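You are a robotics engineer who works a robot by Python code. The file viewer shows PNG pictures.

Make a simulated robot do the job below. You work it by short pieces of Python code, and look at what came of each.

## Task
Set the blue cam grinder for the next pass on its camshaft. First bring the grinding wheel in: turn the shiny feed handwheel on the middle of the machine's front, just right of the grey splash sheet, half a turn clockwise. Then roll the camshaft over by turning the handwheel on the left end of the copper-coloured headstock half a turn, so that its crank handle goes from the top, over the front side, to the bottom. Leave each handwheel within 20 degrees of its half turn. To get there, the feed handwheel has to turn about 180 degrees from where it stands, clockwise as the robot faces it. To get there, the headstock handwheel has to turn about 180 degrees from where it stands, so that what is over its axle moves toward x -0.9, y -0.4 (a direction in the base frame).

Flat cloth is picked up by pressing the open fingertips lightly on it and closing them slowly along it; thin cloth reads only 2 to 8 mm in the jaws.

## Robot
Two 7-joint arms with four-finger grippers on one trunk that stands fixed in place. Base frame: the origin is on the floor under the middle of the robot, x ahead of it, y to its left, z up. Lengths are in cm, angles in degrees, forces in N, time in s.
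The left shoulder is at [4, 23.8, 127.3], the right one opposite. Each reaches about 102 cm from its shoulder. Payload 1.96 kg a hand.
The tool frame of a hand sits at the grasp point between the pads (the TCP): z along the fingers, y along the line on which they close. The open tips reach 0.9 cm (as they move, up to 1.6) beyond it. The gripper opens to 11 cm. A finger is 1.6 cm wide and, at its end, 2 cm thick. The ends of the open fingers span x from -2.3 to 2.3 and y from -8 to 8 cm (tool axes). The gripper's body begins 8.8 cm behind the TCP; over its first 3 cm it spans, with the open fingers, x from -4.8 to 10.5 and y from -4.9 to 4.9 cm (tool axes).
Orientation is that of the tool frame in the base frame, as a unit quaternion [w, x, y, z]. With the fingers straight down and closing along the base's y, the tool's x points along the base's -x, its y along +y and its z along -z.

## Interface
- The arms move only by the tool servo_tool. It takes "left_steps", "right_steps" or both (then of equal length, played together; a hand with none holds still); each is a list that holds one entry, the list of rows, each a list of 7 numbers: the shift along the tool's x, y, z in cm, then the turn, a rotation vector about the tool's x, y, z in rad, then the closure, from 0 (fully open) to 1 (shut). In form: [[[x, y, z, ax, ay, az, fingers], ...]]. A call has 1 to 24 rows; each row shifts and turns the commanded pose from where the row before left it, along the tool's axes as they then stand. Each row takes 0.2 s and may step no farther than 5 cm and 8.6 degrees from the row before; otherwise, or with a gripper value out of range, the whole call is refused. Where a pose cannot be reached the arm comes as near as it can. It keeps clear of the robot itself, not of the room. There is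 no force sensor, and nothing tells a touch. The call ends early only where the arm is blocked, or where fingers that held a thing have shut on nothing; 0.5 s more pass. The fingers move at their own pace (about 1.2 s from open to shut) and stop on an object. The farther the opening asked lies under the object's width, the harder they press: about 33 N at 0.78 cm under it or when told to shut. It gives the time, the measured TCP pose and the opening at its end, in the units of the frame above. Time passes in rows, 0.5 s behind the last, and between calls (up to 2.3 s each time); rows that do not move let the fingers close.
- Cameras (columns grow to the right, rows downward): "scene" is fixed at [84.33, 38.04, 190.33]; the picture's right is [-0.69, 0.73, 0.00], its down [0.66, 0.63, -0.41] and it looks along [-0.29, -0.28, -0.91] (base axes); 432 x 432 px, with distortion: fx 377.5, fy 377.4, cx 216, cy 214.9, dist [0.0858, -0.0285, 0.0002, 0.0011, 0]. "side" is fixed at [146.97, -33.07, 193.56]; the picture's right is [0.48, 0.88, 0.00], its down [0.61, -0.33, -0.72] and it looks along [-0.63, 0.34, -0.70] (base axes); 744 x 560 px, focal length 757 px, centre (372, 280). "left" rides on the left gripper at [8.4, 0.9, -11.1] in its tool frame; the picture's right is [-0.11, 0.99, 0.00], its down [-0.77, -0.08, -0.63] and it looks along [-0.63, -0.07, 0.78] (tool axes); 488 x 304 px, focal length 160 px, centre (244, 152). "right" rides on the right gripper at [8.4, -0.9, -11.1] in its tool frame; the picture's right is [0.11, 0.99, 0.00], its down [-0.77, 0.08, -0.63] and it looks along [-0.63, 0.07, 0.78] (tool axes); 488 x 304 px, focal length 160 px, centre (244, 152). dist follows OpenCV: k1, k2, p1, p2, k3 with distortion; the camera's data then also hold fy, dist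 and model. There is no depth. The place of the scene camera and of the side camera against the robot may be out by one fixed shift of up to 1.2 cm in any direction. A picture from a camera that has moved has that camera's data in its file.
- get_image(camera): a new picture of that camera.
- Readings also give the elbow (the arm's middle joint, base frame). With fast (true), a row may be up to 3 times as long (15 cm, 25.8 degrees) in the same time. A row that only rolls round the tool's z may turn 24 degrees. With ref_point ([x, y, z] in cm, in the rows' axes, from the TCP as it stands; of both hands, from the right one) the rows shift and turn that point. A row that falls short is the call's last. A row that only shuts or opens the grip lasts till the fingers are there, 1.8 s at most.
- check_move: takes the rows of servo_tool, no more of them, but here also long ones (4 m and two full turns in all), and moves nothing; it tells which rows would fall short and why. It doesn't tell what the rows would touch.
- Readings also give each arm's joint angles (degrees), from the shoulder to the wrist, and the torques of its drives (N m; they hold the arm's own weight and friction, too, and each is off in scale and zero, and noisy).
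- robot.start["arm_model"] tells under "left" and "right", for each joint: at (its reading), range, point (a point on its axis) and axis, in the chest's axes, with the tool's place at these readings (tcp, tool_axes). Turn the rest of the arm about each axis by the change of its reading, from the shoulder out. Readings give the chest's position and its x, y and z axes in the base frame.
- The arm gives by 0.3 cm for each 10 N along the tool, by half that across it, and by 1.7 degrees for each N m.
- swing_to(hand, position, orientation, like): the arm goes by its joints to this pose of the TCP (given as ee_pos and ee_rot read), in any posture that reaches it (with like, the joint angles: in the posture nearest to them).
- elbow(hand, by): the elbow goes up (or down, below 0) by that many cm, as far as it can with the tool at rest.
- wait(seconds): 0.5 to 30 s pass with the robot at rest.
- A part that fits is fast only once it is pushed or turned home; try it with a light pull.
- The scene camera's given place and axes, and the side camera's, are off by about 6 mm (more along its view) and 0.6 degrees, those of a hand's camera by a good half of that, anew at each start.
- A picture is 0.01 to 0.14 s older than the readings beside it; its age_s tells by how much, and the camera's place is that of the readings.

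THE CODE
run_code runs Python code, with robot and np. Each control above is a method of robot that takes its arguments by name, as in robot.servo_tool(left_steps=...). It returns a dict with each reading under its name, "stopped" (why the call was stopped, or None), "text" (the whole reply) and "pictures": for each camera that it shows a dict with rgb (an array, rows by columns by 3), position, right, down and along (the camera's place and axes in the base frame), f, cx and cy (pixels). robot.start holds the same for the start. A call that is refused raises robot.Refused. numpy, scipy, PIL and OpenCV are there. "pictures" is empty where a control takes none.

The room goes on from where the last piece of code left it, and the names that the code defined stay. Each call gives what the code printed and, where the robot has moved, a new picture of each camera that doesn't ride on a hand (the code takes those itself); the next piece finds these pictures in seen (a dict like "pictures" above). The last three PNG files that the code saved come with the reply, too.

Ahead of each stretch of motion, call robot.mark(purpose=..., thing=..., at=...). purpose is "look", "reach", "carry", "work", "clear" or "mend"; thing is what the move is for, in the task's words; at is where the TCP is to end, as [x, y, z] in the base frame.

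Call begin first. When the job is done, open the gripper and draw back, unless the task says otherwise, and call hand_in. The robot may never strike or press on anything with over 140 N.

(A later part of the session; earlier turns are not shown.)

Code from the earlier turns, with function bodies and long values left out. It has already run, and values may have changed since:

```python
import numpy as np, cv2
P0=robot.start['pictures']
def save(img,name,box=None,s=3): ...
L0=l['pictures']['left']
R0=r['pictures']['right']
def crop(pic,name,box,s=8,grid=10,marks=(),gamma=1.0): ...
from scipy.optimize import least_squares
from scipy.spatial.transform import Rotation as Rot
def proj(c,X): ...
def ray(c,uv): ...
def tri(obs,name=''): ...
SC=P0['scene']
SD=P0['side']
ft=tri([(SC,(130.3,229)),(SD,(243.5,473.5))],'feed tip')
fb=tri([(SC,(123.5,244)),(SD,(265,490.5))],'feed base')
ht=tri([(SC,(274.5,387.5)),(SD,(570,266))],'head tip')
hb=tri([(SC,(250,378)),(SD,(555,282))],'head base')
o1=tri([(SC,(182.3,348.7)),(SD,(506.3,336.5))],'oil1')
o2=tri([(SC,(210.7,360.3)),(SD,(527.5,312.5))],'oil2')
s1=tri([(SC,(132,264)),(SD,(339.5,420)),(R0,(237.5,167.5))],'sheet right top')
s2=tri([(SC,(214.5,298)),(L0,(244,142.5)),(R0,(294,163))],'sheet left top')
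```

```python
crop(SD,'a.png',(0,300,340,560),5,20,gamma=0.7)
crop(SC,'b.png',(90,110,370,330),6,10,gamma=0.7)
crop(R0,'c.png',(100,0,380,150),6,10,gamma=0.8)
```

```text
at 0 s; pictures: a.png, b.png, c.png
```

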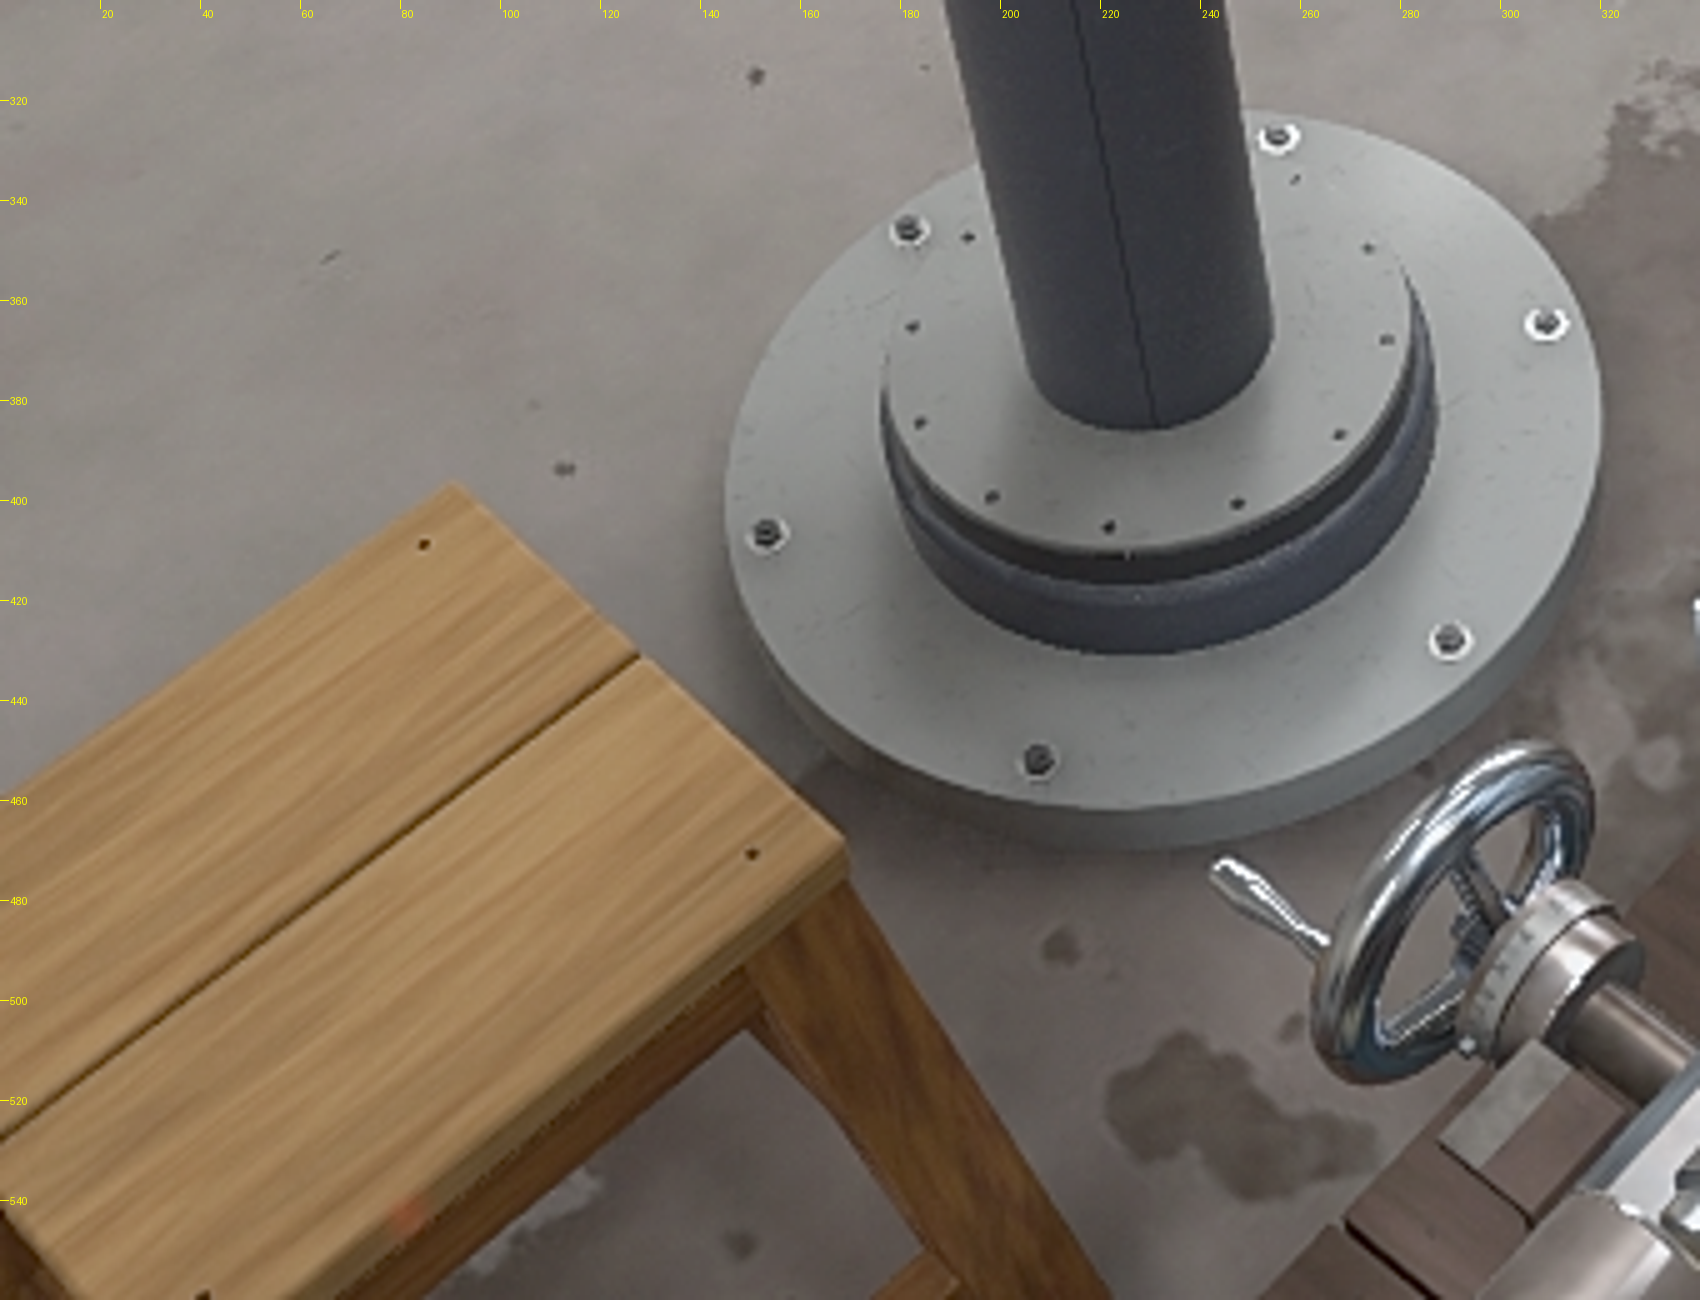

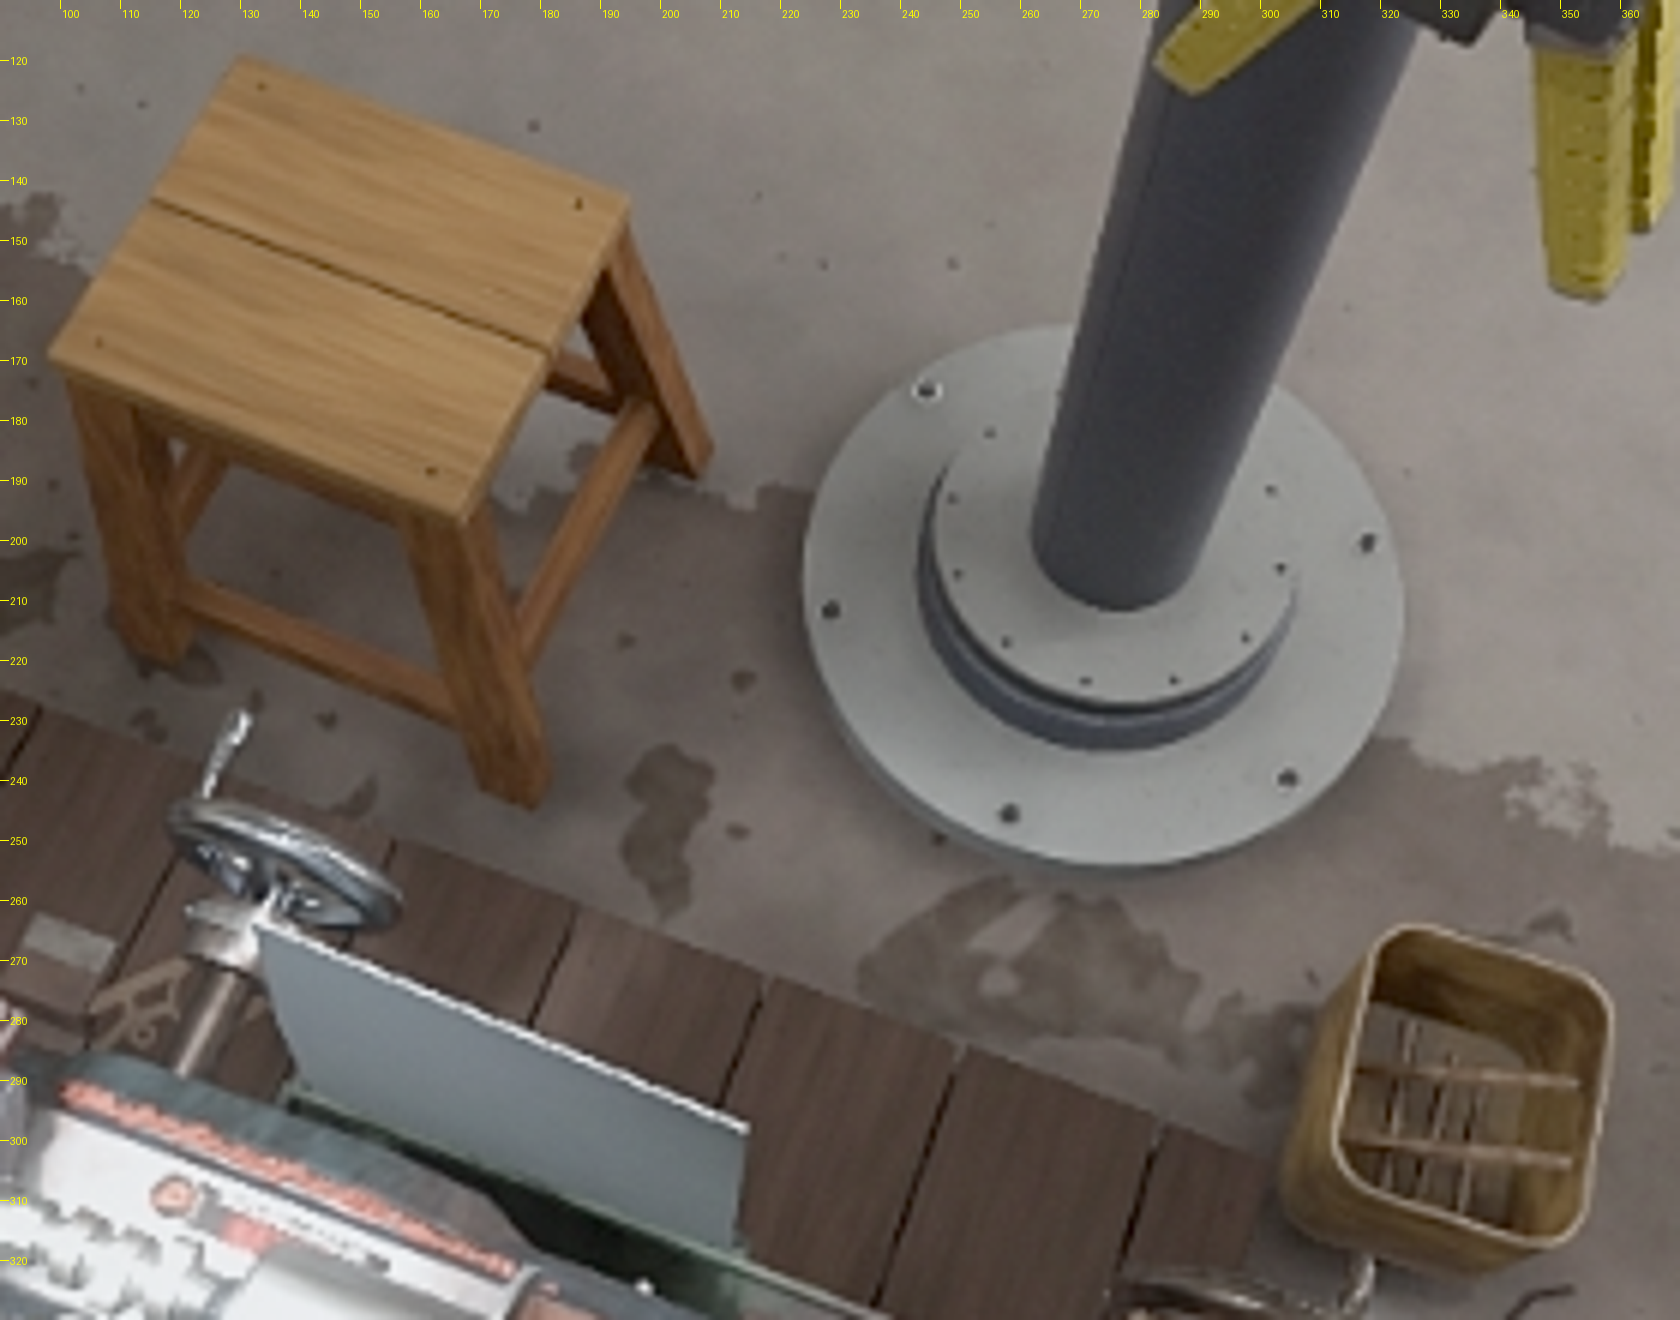

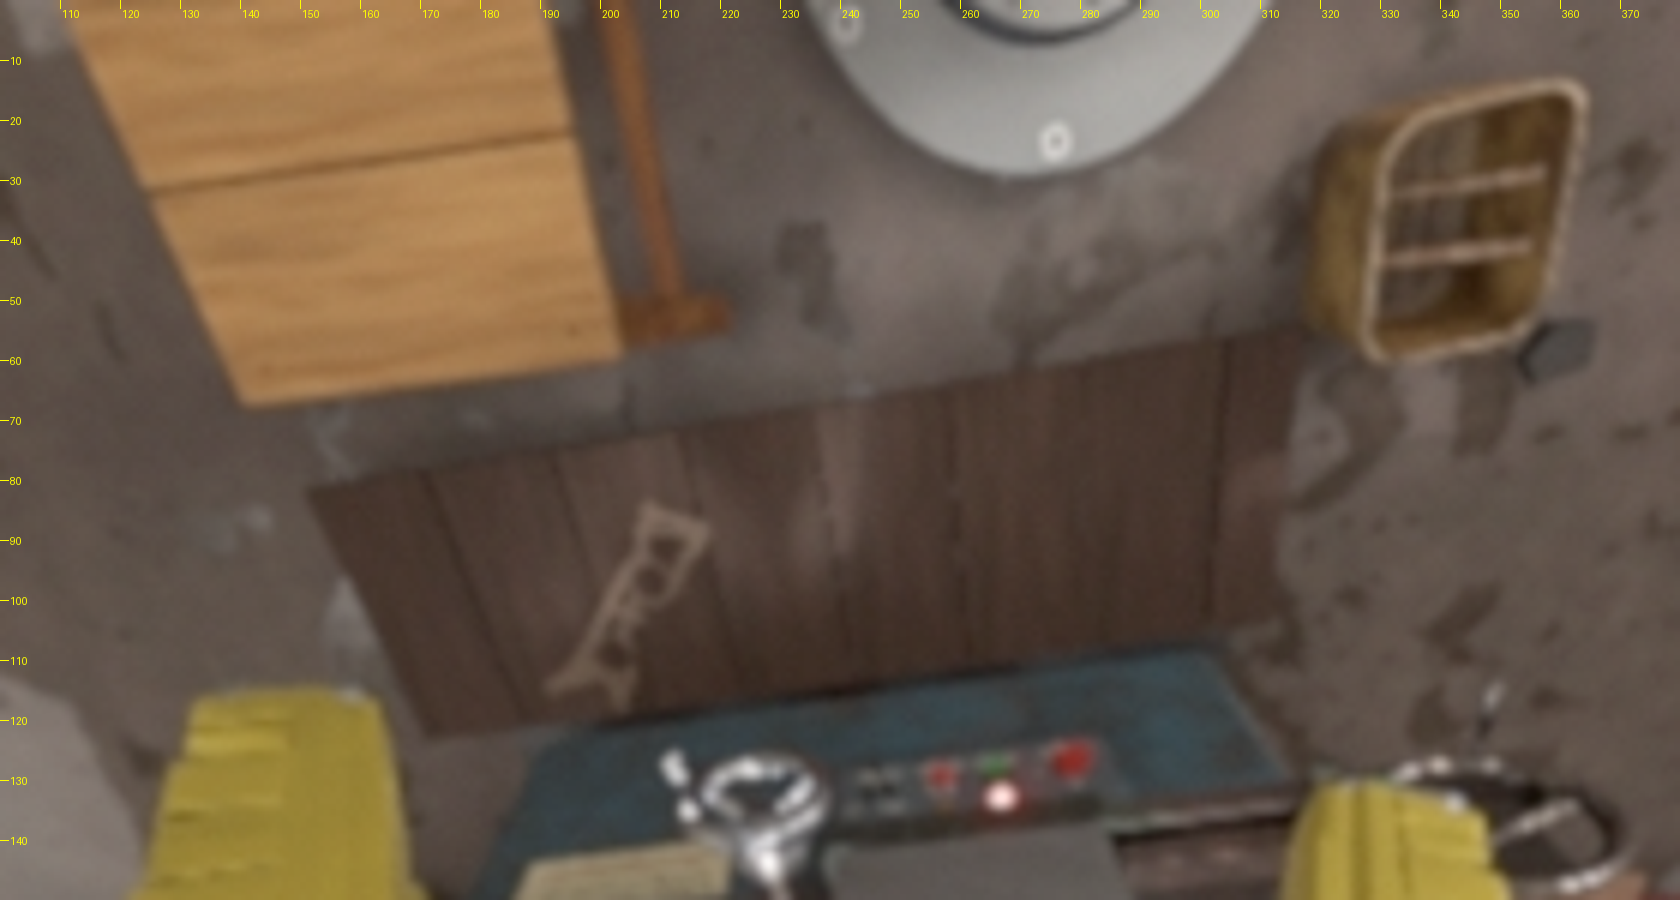

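```python
crop(L0,'a.png',(40,0,350,160),6,10,gamma=0.7)
crop(SD,'b.png',(320,330,600,560),6,20,gamma=0.7)
crop(SC,'c.png',(20,260,350,432),6,10,gamma=0.7)
```

```text
at 0 s; pictures: a.png, b.png, c.png
```

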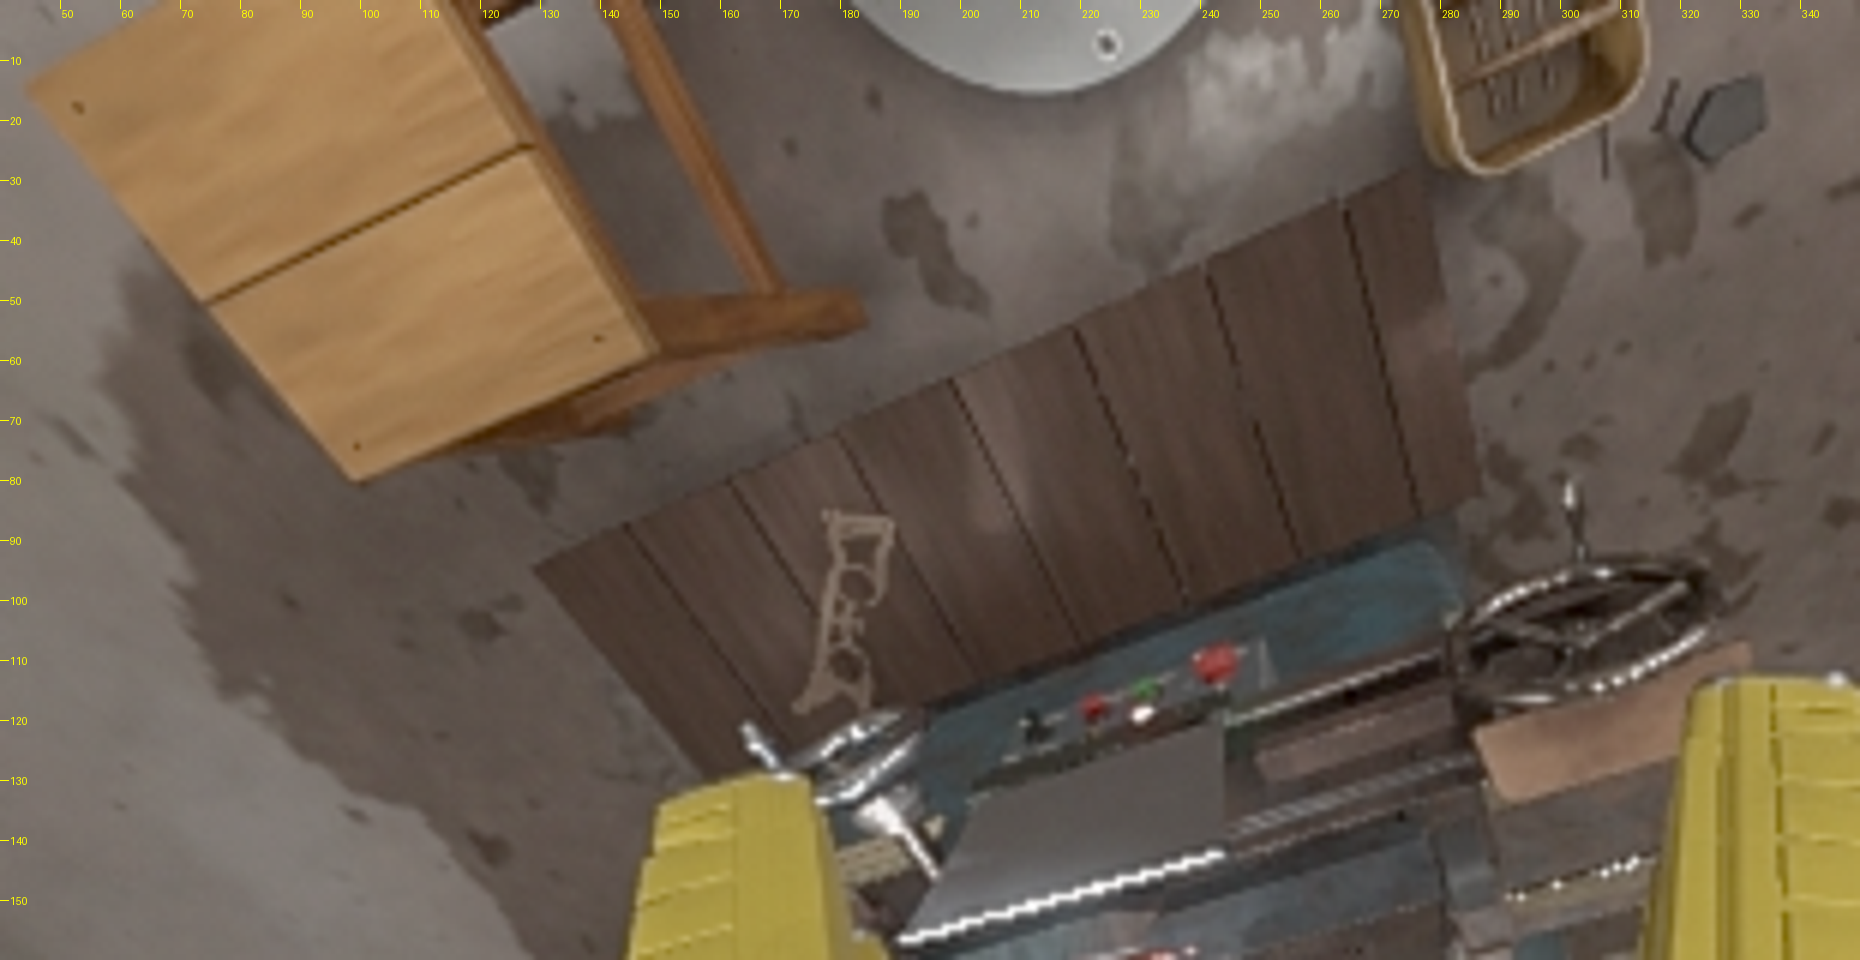

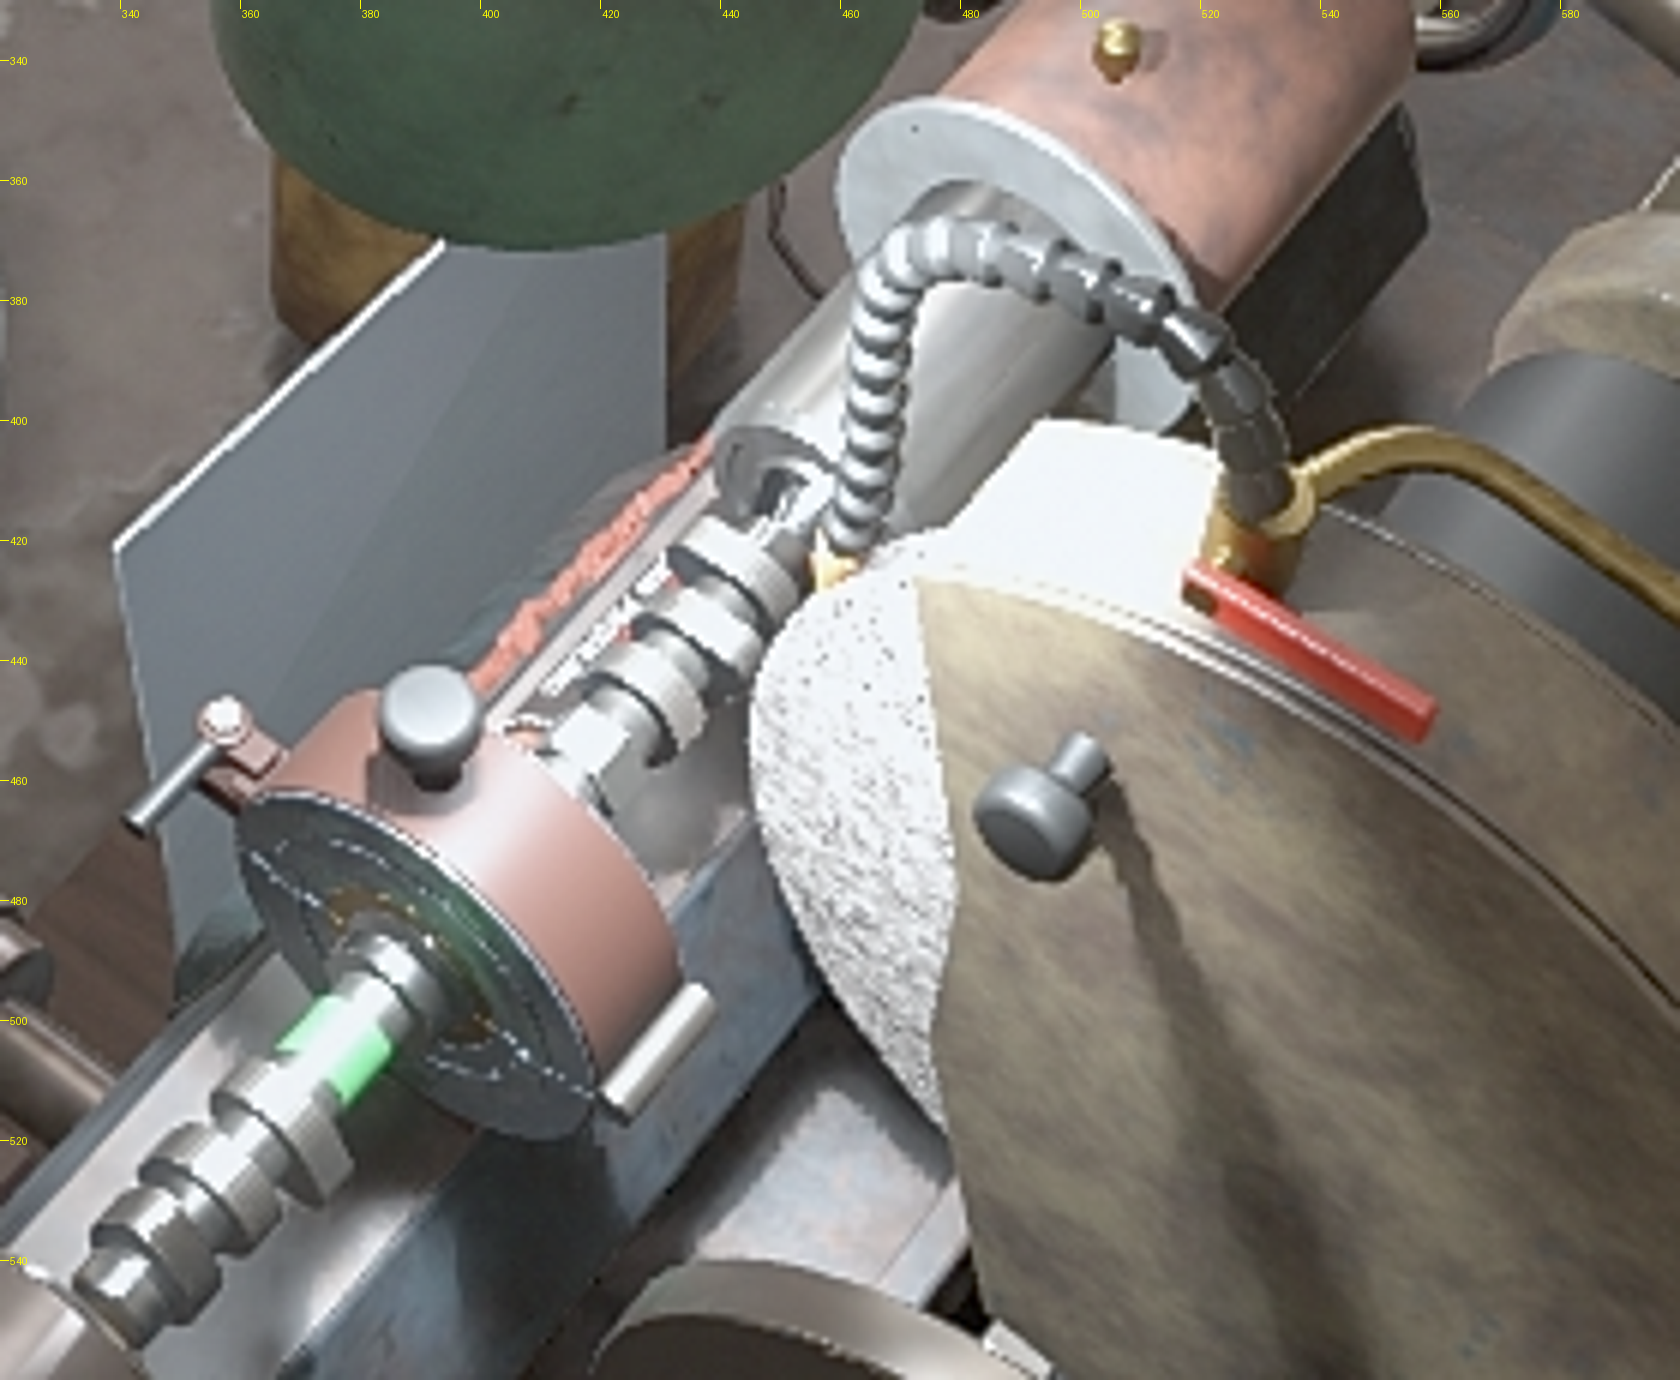

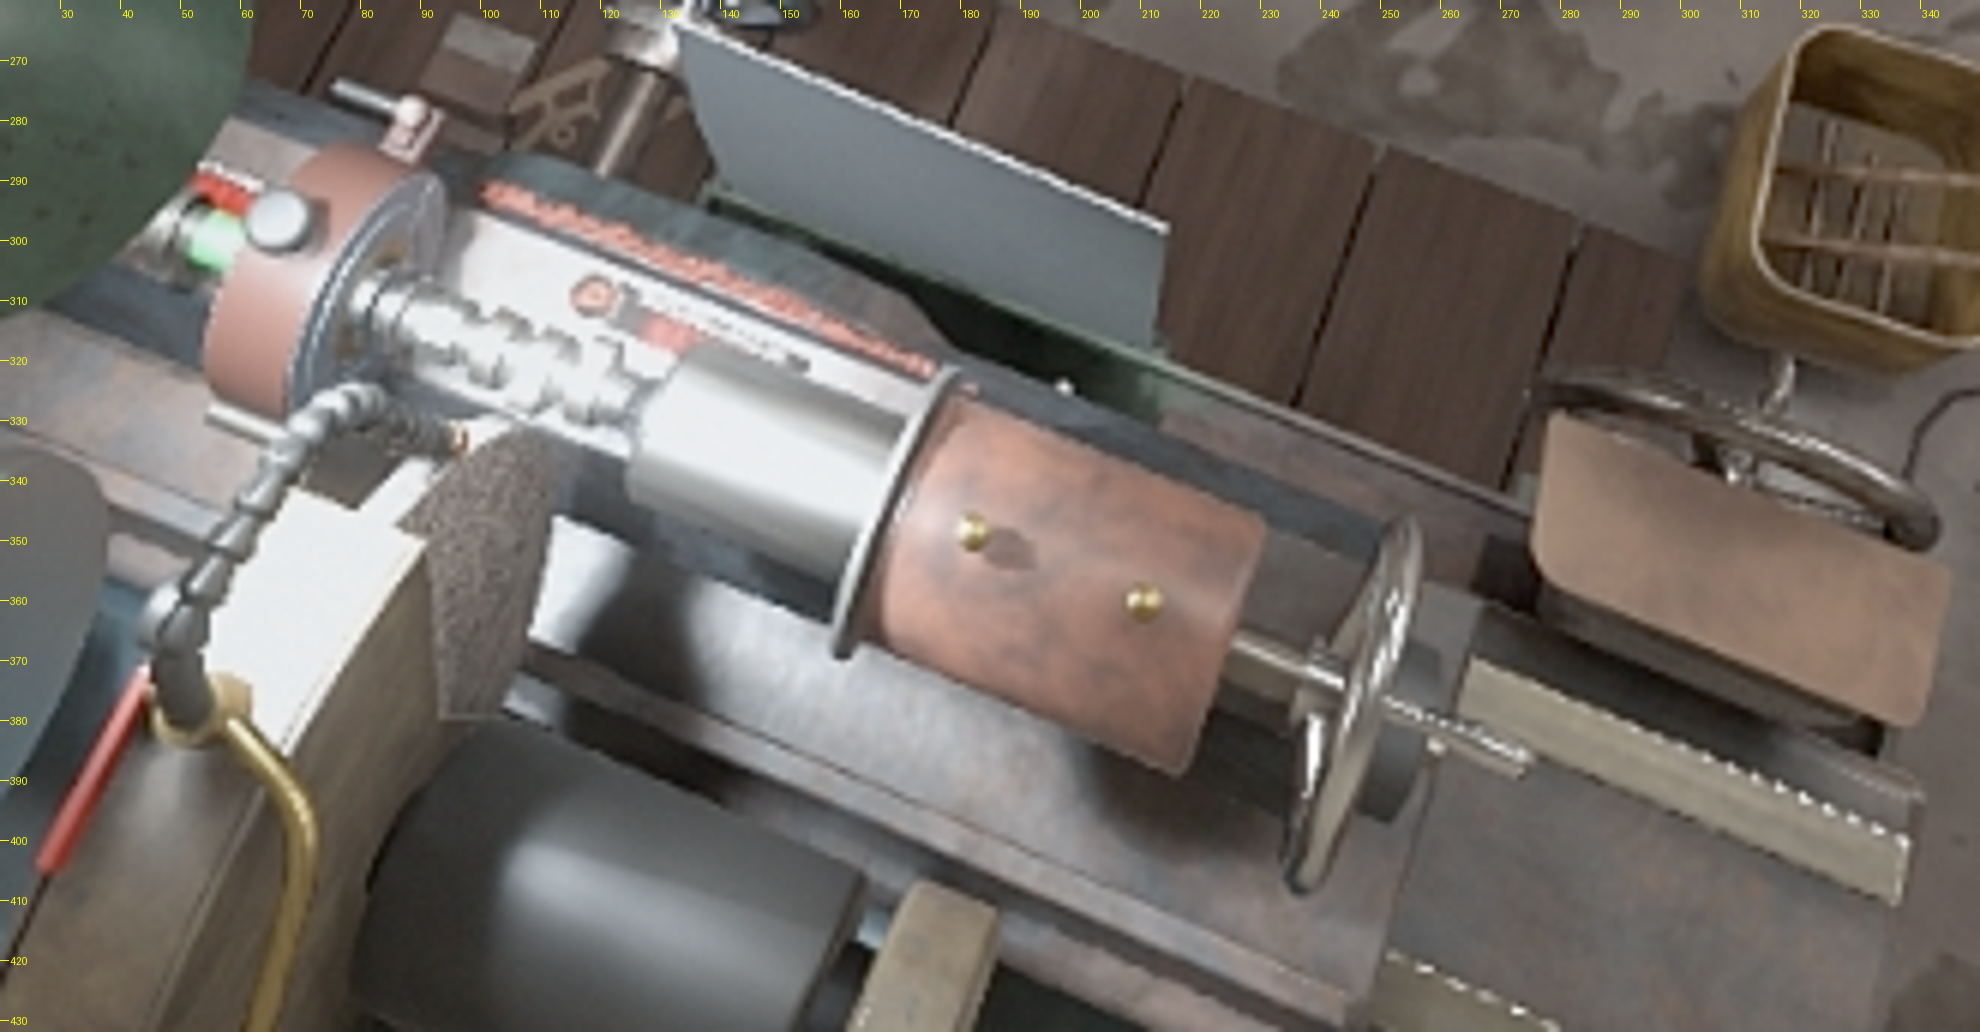

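```python
def q2R(q): return Rot.from_quat([q[1],q[2],q[3],q[0]]).as_matrix()
def R2q(R):
    q=Rot.from_matrix(R).as_quat(); return [q[3],q[0],q[1],q[2]]
def onz(c,uv,z):
    d=ray(c,uv); return c['position']+d*(z-c['position'][2])/d[2]
sdb=[(207.6,452),(289.8,427.4),(309.2,364.4),(255.4,327),(181.6,345.6),(153.2,406.6)]
scb=[(244.3,175),(228.5,211.5),(258.2,245.7),(304.7,239.7),(318,200.5)]
sdi=[(x/5,300+y/5) for x,y in [(967,237),(912,327),(920,423),(992,497),(1109,527),(1238,504),(1340,434),(1387,340),(1368,248)]]
sci=[(90+x/6,110+y/6) for x,y in [(990,433),(952,498),(958,574),(1006,642),(1085,681),(1174,680),(1245,637),(1281,568),(1271,490)]]
for n,c,l,z in (('sd',SD,sdb,5),('sc',SC,scb,5),('L',L0,[(224.5,7.3)],5),('R',R0,[(276,23.5),(241,4)],5),('sdi',SD,sdi,14),('sci',SC,sci,14)):
    print(n,[(round(np.hypot(*onz(c,p,z)[:2]),1),round(np.degrees(np.arctan2(*onz(c,p,z)[1::-1])))) for p in l])
S=robot.start
TL=(np.array(S['left_ee_pos']),q2R(S['left_ee_rot'])); TR=(np.array(S['right_ee_pos']),q2R(S['right_ee_rot']))
for n,T in (('L',TL),('R',TR)):
    for sy in (-1,1):
        for (x,y,z) in ((-2.3,5.7,0.9),(-2.3,7.8,0.1)):
            X=T[0]+T[1]@np.array([x,sy*y,z]); print(n,sy,y,proj(SC,X).round(1),proj(SD,X).round(1))
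```

```text
sd [(np.float64(23.5), -45), (np.float64(21.6), 21), (np.float64(23.1), 88), (np.float64(26.3), 148), (np.float64(28.2), -158), (np.float64(26.7), -104)]
sc [(np.float64(24.1), -100), (np.float64(23.8), -39), (np.float64(24.2), 23), (np.float64(24.9), 83), (np.float64(25.3), 141)]
L [(np.float64(25.0), 22)]
R [(np.float64(23.8), 21), (np.float64(24.7), -40)]
sdi [(np.float64(17.6), -151), (np.float64(17.1), -126), (np.float64(16.0), -100), (np.float64(14.5), -72), (np.float64(12.9), -41), (np.float64(11.9), -6), (np.float64(11.5), 31), (np.float64(12.2), 68), (np.float64(13.4), 102)]
sci [(np.float64(13.7), -92), (np.float64(13.6), -61), (np.float64(13.5), -30), (np.float64(13.8), 2), (np.float64(14.2), 33), (np.float64(14.7), 63), (np.float64(14.9), 92), (np.float64(15.1), 120), (np.float64(15.1), 149)]
L -1 5.7 [[288.6 129.3]] [[337.   72.8]]
L -1 7.8 [[279.9 121.7]] [[326.6  72.2]]
L 1 5.7 [[341.4 157.7]] [[390.1  53.4]]
L 1 7.8 [[353.1 160.9]] [[399.5  45.8]]
R -1 5.7 [[184.6  43. ]] [[145.2 123.4]]
R -1 7.8 [[176.8  35.9]] [[131.7 123.4]]
R 1 5.7 [[226.4  65.5]] [[208.9 100.8]]
R 1 7.8 [[234.5  66.9]] [[219.4  92.6]]
at 0 s; pictures: none, as the robot has not moved
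```

```python
def adj(c,p):
    # p: shift and rotation in the camera's own axes
    M=np.stack([c['right'],c['down'],c['along']],1)
    U,_,Vt=np.linalg.svd(M); M=U@Vt
    M2=M@Rot.from_rotvec(p[3:6]).as_matrix()
    o=dict(c); o['position']=c['position']+M@p[:3]; o['right'],o['down'],o['along']=M2.T
    return o
RAW={'sc':(SC,'scene'),'sd':(SD,'side'),'L0':(L0,'left'),'R0':(R0,'right')}
free={
 'n1':{'sd':(84.8,408.8),'sc':(186.5,144)},
 'n2':{'sd':(150.4,470.8),'sc':(161.8,188.5),'L0':(139.8,56.5),'R0':(195.7,55.2)},
 'n3':{'sd':(40.8,559.4),'sc':(106.5,167.2),'L0':(99.5,74.3)},
 'n4':{'sc':(133.7,124.5),'L0':(53,17.7)},
 'g1':{'sc':(115,143.3),'L0':(73.8,50.7),'R0':(123.8,31.7)},
 'g2':{'sc':(181,168.5),'L0':(126.7,24.3),'R0':(195.3,22),'sd':(127.6,431.2)},
 'st1':{'sd':(212.2,489),'sc':(213.7,223.5),'L0':(185.7,16.2)},
 'st2':{'sd':(148,548.8),'sc':(194.3,216.7),'L0':(171.7,24.5)},
 'st3':{'sc':(213,248.5),'L0':(202,36.7)},
 'st4':{'sd':(113,393.8),'sc':(248.7,154)},
 'o1':{'sc':(182.3,348.7),'sd':(506.3,336.7),'L0':(251.5,188.7)},
 'o2':{'sc':(210.7,360.3),'sd':(527.5,312.7),'L0':(267.8,184.7)},
 's1':{'sc':(132,263.7),'sd':(339.3,420.7),'R0':(237.5,167.5),'L0':(189.7,156.8)},
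 's2':{'sc':(214.7,298),'L0':(244.2,142.2)},
 'ft':{'sc':(130.3,229),'sd':(243.5,473.5),'R0':(211.5,125.5),'L0':(164.3,120.7)},
 'ht':{'sc':(274.5,387.5),'sd':(570,266),'L0':(305,177.3)},
 'led':{'sc':(289,37),'sd':(154.4,84)},
 'knob':{'sc':(66.2,296.7),'sd':(391.7,448.5)},
 'dialscrew':{'sc':(121.4,261.6),'sd':(293.4,508.9)},
 'ball':{'sc':(88.3,278.3),'sd':(357.7,450.3)},
}
tips=[(TR,1,{'sd':(210,87.4),'sc':(236.6,65.4)}),(TR,-1,{'sd':(128.5,116),'sc':(183.2,36.9)}),(TL,-1,{'sd':(323.1,67.3),'sc':(285.8,123.5)}),(TL,1,{'sd':(391.4,42.8),'sc':(352.8,159)})]
bolts=[('sd',p,k) for p,k in zip(sdb,(-1,0,1,2,3,4))]+[('sc',p,k) for p,k in zip(scb,(-2,-1,0,1,2))]+[('L0',(224.5,7.3),0),('R0',(276,23.5),0),('R0',(241,4),-1)]
inner=[('sd',p,k) for p,k in zip(sdi,range(-5,4))]+[('sc',p,k) for p,k in zip(sci,range(-3,6))]
import io,contextlib
CN=['scene','side','left','right']
def bundle(verbose=True):
    names=list(free)
    with contextlib.redirect_stdout(io.StringIO()):
        X0=np.array([tri([(RAW[k][0],uv) for k,uv in free[n].items()]) for n in names])
    x0=np.r_[np.zeros(27),24.5,22,3,14,0,14,-2.2,6.8,0.5,X0.ravel()]
    def f(x,show=False):
        cp={n:x[6*i:6*i+6] for i,n in enumerate(CN)}; sh=x[24:27]; g=x[27:36]; X=x[36:].reshape(-1,3)
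        C={k:adj(c,cp[n]) for k,(c,n) in RAW.items()}
        r=[sh/0.6]
        for k,n in (('sc','scene'),('sd','side')):
            c=RAW[k][0]; M=np.stack([c['right'],c['down'],c['along']],1)
            r+=[(cp[n][:3]-M.T@sh)/np.array([.4,.4,.8]),cp[n][3:]/np.radians(.5)]
        for n in ('left','right'): r+=[cp[n][:3]/np.array([.25,.25,.4]),cp[n][3:]/np.radians(.3)]
        def ob(k,P,uv,s,nm):
            e=proj(C[k],P)[0]-uv
            if show and np.abs(e).max()>0.7: print(nm,k,e.round(1))
            r.append(e/s)
        for n,P in zip(names,X):
            for k,uv in free[n].items(): ob(k,P,uv,0.4,n)
            if n.startswith('st'): r.append([P[2]/0.1])
        for k,uv,i in bolts:
            a=np.radians(g[1]+60*i); ob(k,[g[0]*np.cos(a),g[0]*np.sin(a),g[2]],uv,0.4,'bolt')
        for k,uv,i in inner:
            a=np.radians(g[4]+30*i); ob(k,[g[3]*np.cos(a),g[3]*np.sin(a),g[5]],uv,0.4,'inner')
        for T,s,o in tips:
            for k,uv in o.items(): ob(k,T[0]+T[1]@np.array([g[6],s*g[7],g[8]]),uv,1.0,'tip')
        r.append((g[6:9]-[-2.2,6.8,.5])/[.15,.3,.25])
        return np.concatenate(r)
    s=least_squares(f,x0,loss='soft_l1',f_scale=2,x_scale='jac'); x=s.x; f(x,verbose)
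    cp={n:x[6*i:6*i+6] for i,n in enumerate(CN)}
    if verbose:
        print('cost',s.cost,len(s.fun)-len(x))
        for n in CN: print(n,cp[n][:3].round(2),np.degrees(cp[n][3:]).round(2))
        print(x[24:36].round(2))
    return cp,dict(zip(names,x[36:].reshape(-1,3)))
CP,PT=bundle()
for n,p in PT.items(): print(n,p.round(2))
for a,b in (('s1','s2'),('o1','o2'),('knob','ht'),('knob','o2')):
    d=PT[b]-PT[a]; print(a,b,np.degrees(np.arctan2(-d[0],d[1])))
```

```text
g2 R0 [-0.9 -0.1]
st2 sd [ 0.8 -0.8]
st2 sc [-17.6  -6.9]
st2 L0 [-13.    5.4]
s2 L0 [-0.8  0.1]
tip sd [-0.1  0.7]
tip sc [-0.8  0.6]
tip sd [ 0.6 -0.9]
cost 229.99971705305413 128
scene [-0.35  0.44 -0.29] [ 0.16 -0.1  -0.31]
side [0.05 0.63 0.56] [-0.06  0.44 -0.35]
left [-0.19  0.13 -0.16] [ 0.17 -0.2   0.02]
right [0.17 0.   0.04] [-0.19  0.23 -0.02]
[ 0.34 -0.05 -0.33 24.45 21.57  5.81 14.31  0.06 14.61 -2.07  7.21  0.43]
n1 [ 22.06 -40.44  46.23]
n2 [ 45.6  -31.72  46.32]
n3 [ 55.07 -56.92  46.41]
n4 [ 31.57 -65.56  46.51]
g1 [ 44.33 -64.07  46.53]
g2 [ 32.65 -33.24  45.78]
st1 [ 27.74 -17.73   0.07]
st2 [ 36.16 -38.57  -0.14]
st3 [ 3.87e+01 -8.31e+00  1.00e-02]
st4 [-1.889e+01 -3.365e+01  2.000e-02]
o1 [84.68 27.28 98.33]
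o2 [81.91 33.71 98.33]
s1 [78.66 -1.05 85.88]
s2 [69.47 23.06 85.99]
ft [ 69.94 -16.97  68.93]
ht [76.24 47.5  98.61]
led [ 10.24  -6.44 116.41]
knob [95.4  -0.77 99.86]
dialscrew [ 79.53 -11.31  66.42]
ball [89.53 -3.26 93.27]
s1 s2 20.856493937740527
o1 o2 23.212908824543657
knob ht 21.64941552152466
knob o2 21.363004751473657
at 0 s; pictures: none, as the robot has not moved
```

```python
free['st2'].pop('sd')
CP,PT=bundle()
for n in ('o1','o2','s1','s2','ft','ht','knob','dialscrew'): print(n,PT[n].round(2))
def cal(c,n): return adj(c,CP[n])
sc,sd,l0,r0=cal(SC,'scene'),cal(SD,'side'),cal(L0,'left'),cal(R0,'right')
def axes(yaw):
    a=np.radians(yaw); return np.array([np.cos(a),np.sin(a),0]),np.array([-np.sin(a),np.cos(a),0])
YAW=21.3
U,V=axes(YAW); Z=np.array([0,0,1.])
def m(X): X=np.asarray(X); return np.stack([X@U,X@V,X@Z],-1)
def w(u,v,z): return u*U+v*V+z*Z
def raydist_circle(c,uv,C,e1,e2,R):
    t=np.linspace(0,2*np.pi,1441); P=C+R*(np.outer(np.cos(t),e1)+np.outer(np.sin(t),e2))-c['position']
    d=ray(c,uv); return np.min(np.linalg.norm(P-np.outer(P@d,d),axis=1))
# silhouettes
fs=[(sd,(230+x/10,430+y/10)) for x,y in [(765,178),(850,215),(888,300),(875,420),(650,225),(560,295),(460,405),(385,525),(332,650),(322,740),(360,835),(440,868),(530,850),(590,818),(770,312),(660,375),(560,470),(480,640),(458,730),(785,400)]]
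fs+=[(sc,(105+x/14,215+y/14)) for x,y in [(180,435),(230,393),(330,397),(450,435),(580,495),(690,570),(730,635),(690,698),(600,700),(205,505),(280,572)]]
def ff(x): return [raydist_circle(c,uv,x[:3],axes(x[5])[1],Z,x[3])-x[4] for c,uv in fs]+[(x[5]-21.3)*0.1]
s=least_squares(ff,[74,-9.5,66,6.5,1,21.3],diff_step=1e-4); print('feed',s.x.round(2),m(s.x[:3]).round(2),np.round(s.fun,2)); FW=s.x
hs=[(sc,(170+x/11,335+y/11)) for x,y in [(930,118),(958,180),(940,310),(893,480),(850,620),(790,760),(735,818),(700,770),(885,175),(845,280)]]
hs+=[(sd,(460+x/9,240+y/9)) for x,y in [(510,405),(478,470),(470,540),(478,590),(555,520),(1088,820),(1050,875),(980,908),(900,916),(1000,790),(930,835),(770,340),(900,390),(1000,480)]]
hs+=[(l0,(230+x/14,140+y/14)) for x,y in [(840,628),(730,185)]]
def fh(x): return [raydist_circle(c,uv,x[:3],axes(x[5])[0],Z,x[3])-x[4] for c,uv in hs]+[(x[5]-21.3)*0.1]
s=least_squares(fh,[78.5,42,92,7,.8,21.3],diff_step=1e-4,loss='soft_l1',f_scale=.1); print('head',s.x.round(2),m(s.x[:3]).round(2),np.round(s.fun,2)); HW=s.x
for n in ('o1','o2','s1','s2','ft','ht','knob'): print(n,m(PT[n]).round(2))
print(m(tri([(sc,(123.5,244)),(sd,(265,490.5))],'feed base')))
print(m(tri([(sc,(250,378)),(sd,(555,282))],'head base')))
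```

```text
g2 R0 [-0.9 -0.1]
s2 L0 [-0.8  0.1]
tip sd [ 0.3 -0.8]
cost 20.836657764354023 126
scene [-0.38  0.47 -0.47] [ 0.06 -0.12 -0.36]
side [0.18 0.62 0.12] [-0.16  0.45 -0.41]
left [-0.16  0.11 -0.1 ] [ 0.12 -0.14  0.09]
right [ 0.17 -0.03  0.13] [-0.22  0.21 -0.02]
[ 4.600e-01 -2.000e-02 -2.100e-01  2.455e+01  2.163e+01  4.980e+00
  1.437e+01  1.200e-01  1.385e+01 -2.140e+00  7.240e+00  5.300e-01]
o1 [84.91 27.4  98.18]
o2 [82.14 33.86 98.18]
s1 [78.9  -1.02 85.63]
s2 [69.67 23.17 85.77]
ft [ 70.18 -16.99  68.56]
ht [76.44 47.68 98.47]
knob [95.69 -0.72 99.71]
dialscrew [ 79.81 -11.31  66.06]
feed [74.37 -9.31 65.59  6.1   1.14 22.46] [ 65.9  -35.69  65.59] [ 0.07 -0.07 -0.05  0.05 -0.03 -0.03 -0.   -0.03  0.02 -0.01 -0.02  0.01
  0.11  0.18  0.05  0.06 -0.11  0.2   0.17 -0.54  0.06  0.03  0.06  0.08
  0.12  0.11 -0.04 -0.27 -0.18 -0.08  0.05  0.12]
head [78.74 42.06 91.73  6.33  0.82 22.77] [88.64 10.59 91.73] [ 0.12 -0.23 -0.04 -0.01  0.04 -0.09 -0.02 -0.04 -0.11 -0.12 -0.01  0.01
  0.06  0.06  0.07  0.06  0.16  0.06 -0.04  0.08  0.02 -0.02  0.11  0.
 -0.11 -0.16  0.15]
o1 [89.07 -5.31 98.18]
o2 [88.83  1.71 98.18]
s1 [ 73.14 -29.61  85.63]
s2 [73.33 -3.72 85.77]
ft [ 59.21 -41.33  68.56]
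ht [88.54 16.66 98.47]
knob [ 88.89 -35.44  99.71]
feed base [ 75.31 -14.71  68.37] [[0.0, -0.3], [0.5, 0.3]]
[ 64.82528075 -41.06551397  68.36807065]
head base [78.69 42.54 98.6 ] [[0.0, -0.4], [0.4, 0.1]]
[88.76473627 11.0558687  98.60471538]
at 0 s; pictures: none, as the robot has not moved
```

```python
def circ(C,e1,e2,R,n=60):
    t=np.linspace(0,2*np.pi,n,endpoint=False); return C+R*(np.outer(np.cos(t),e1)+np.outer(np.sin(t),e2))
def line(A,B,n=15): return np.linspace(A,B,n)
def yawline(c,p,q,z):
    d=onz(c,q,z)-onz(c,p,z); return np.degrees(np.arctan2(-d[0],d[1]))
print('yaw way',yawline(sc,(265,369.7),(338,399.5),70),'duck',yawline(sc,(69,217.5),(283,297.3),3),yawline(l0,(129,94.7),(277,27),3),'rail',yawline(sc,(212,320),(275,346),70),'table',yawline(sc,(110,370),(245,426),78))
# obstacles
for nm,o in {
 'tray far-left':[(sc,(345,356)),(sd,(529.5,255)),(l0,(331.5,107))],
 'tray front-right':[(sc,(278.5,328.8)),(sd,(484,301.5)),(l0,(285.7,121.8))],
 'tray back-left':[(sc,(339,381.5)),(sd,(557,268.5))],
 'tray back-right':[(sc,(275,355.5)),(l0,(290.7,134))],
 'way start':[(sc,(265,369.7)),(l0,(290.5,149.6))],
 'bigwheel tip':[(sc,(317.7,319.3)),(l0,(301.3,80)),(r0,(349.5,114))],
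 'table corner':[(sc,(267,360.3)),(l0,(288,141))],
 'estop':[(l0,(242.5,110.5)),(r0,(278.7,126.7))],
 'red':[(l0,(222.3,117.7)),(r0,(256.7,129.3))],
 'sel':[(l0,(212.3,121)),(r0,(246,131.5))],
 'block':[(sc,(109.5,266.7)),(sd,(306.7,507.7)),(r0,(221,153.5))],
 'block2':[(sc,(96,262)),(sd,(288,528.5)),(r0,(211.5,154.5))],
 }.items(): print(m(tri(o,nm)).round(1))
crop(sd,'a.png',(230,430,360,540),10,marks=[(proj(sd,circ(FW[:3],V,Z,FW[3])),'red'),(proj(sd,line(FW[:3]-3*U,FW[:3]+15*U)),'lime'),(proj(sd,line(PT['ft'],PT['ft']+6.7*U)),'cyan')])
crop(sc,'b.png',(170,335,290,420),11,marks=[(proj(sc,circ(HW[:3],U,Z,HW[3])),'red'),(proj(sc,line(HW[:3]-20*V,HW[:3]+3*V)),'lime'),(proj(sc,line(PT['ht'],PT['ht']-6*V)),'cyan')])
crop(sd,'c.png',(460,240,600,370),9,marks=[(proj(sd,circ(HW[:3],U,Z,HW[3])),'red'),(proj(sd,line(HW[:3]-20*V,HW[:3]+3*V)),'lime'),(proj(sd,line(PT['ht'],PT['ht']-6*V)),'cyan')])
```

```text
yaw way 23.60214675781643 duck 22.78329702339322 22.93155496539495 rail 22.33598251041539 table 23.841688676337537
tray far-left [55.25 58.27 79.43] [[0.1, -0.5], [0.5, 0.2], [-0.1, 0.0]]
[72.6 34.2 79.4]
tray front-right [62.49 41.   79.59] [[0.0, -0.1], [0.5, -0.1], [-0.2, -0.1]]
[73.1 15.5 79.6]
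tray back-left [61.65 60.76 79.59] [[-0.0, -0.1], [0.1, 0.0]]
[79.5 34.2 79.6]
tray back-right [68.57 44.68 79.56] [[-0.3, -0.1], [0.2, -0.0]]
[80.1 16.7 79.6]
way start [73.7  44.66 84.5 ] [[-0.4, -0.2], [0.3, -0.0]]
[84.9 14.8 84.5]
bigwheel tip [48.6  48.4  65.34] [[-0.0, -0.2], [0.6, -1.0], [-0.8, 0.8]]
[62.9 27.4 65.3]
table corner [71.26 43.73 81.29] [[-0.5, -0.2], [0.3, -0.1]]
[82.3 14.9 81.3]
estop [70.83 22.48 51.45] [[0.0, -0.0], [-0.0, 0.0]]
[74.2 -4.8 51.4]
red [76.78 10.02 50.12] [[-0.0, 0.1], [0.0, -0.1]]
[ 75.2 -18.6  50.1]
sel [79.26  3.66 50.93] [[-0.1, 0.6], [0.2, -0.5]]
[ 75.2 -25.4  50.9]
block [ 83.85 -10.03  72.25] [[0.3, 0.7], [0.8, -1.1], [-0.7, -0.1]]
[ 74.5 -39.8  72.3]
block2 [ 85.86 -14.61  72.15] [[-0.2, 0.3], [0.1, -0.6], [-0.1, -0.1]]
[ 74.7 -44.8  72.2]
at 0 s; pictures: a.png, b.png, c.png
```

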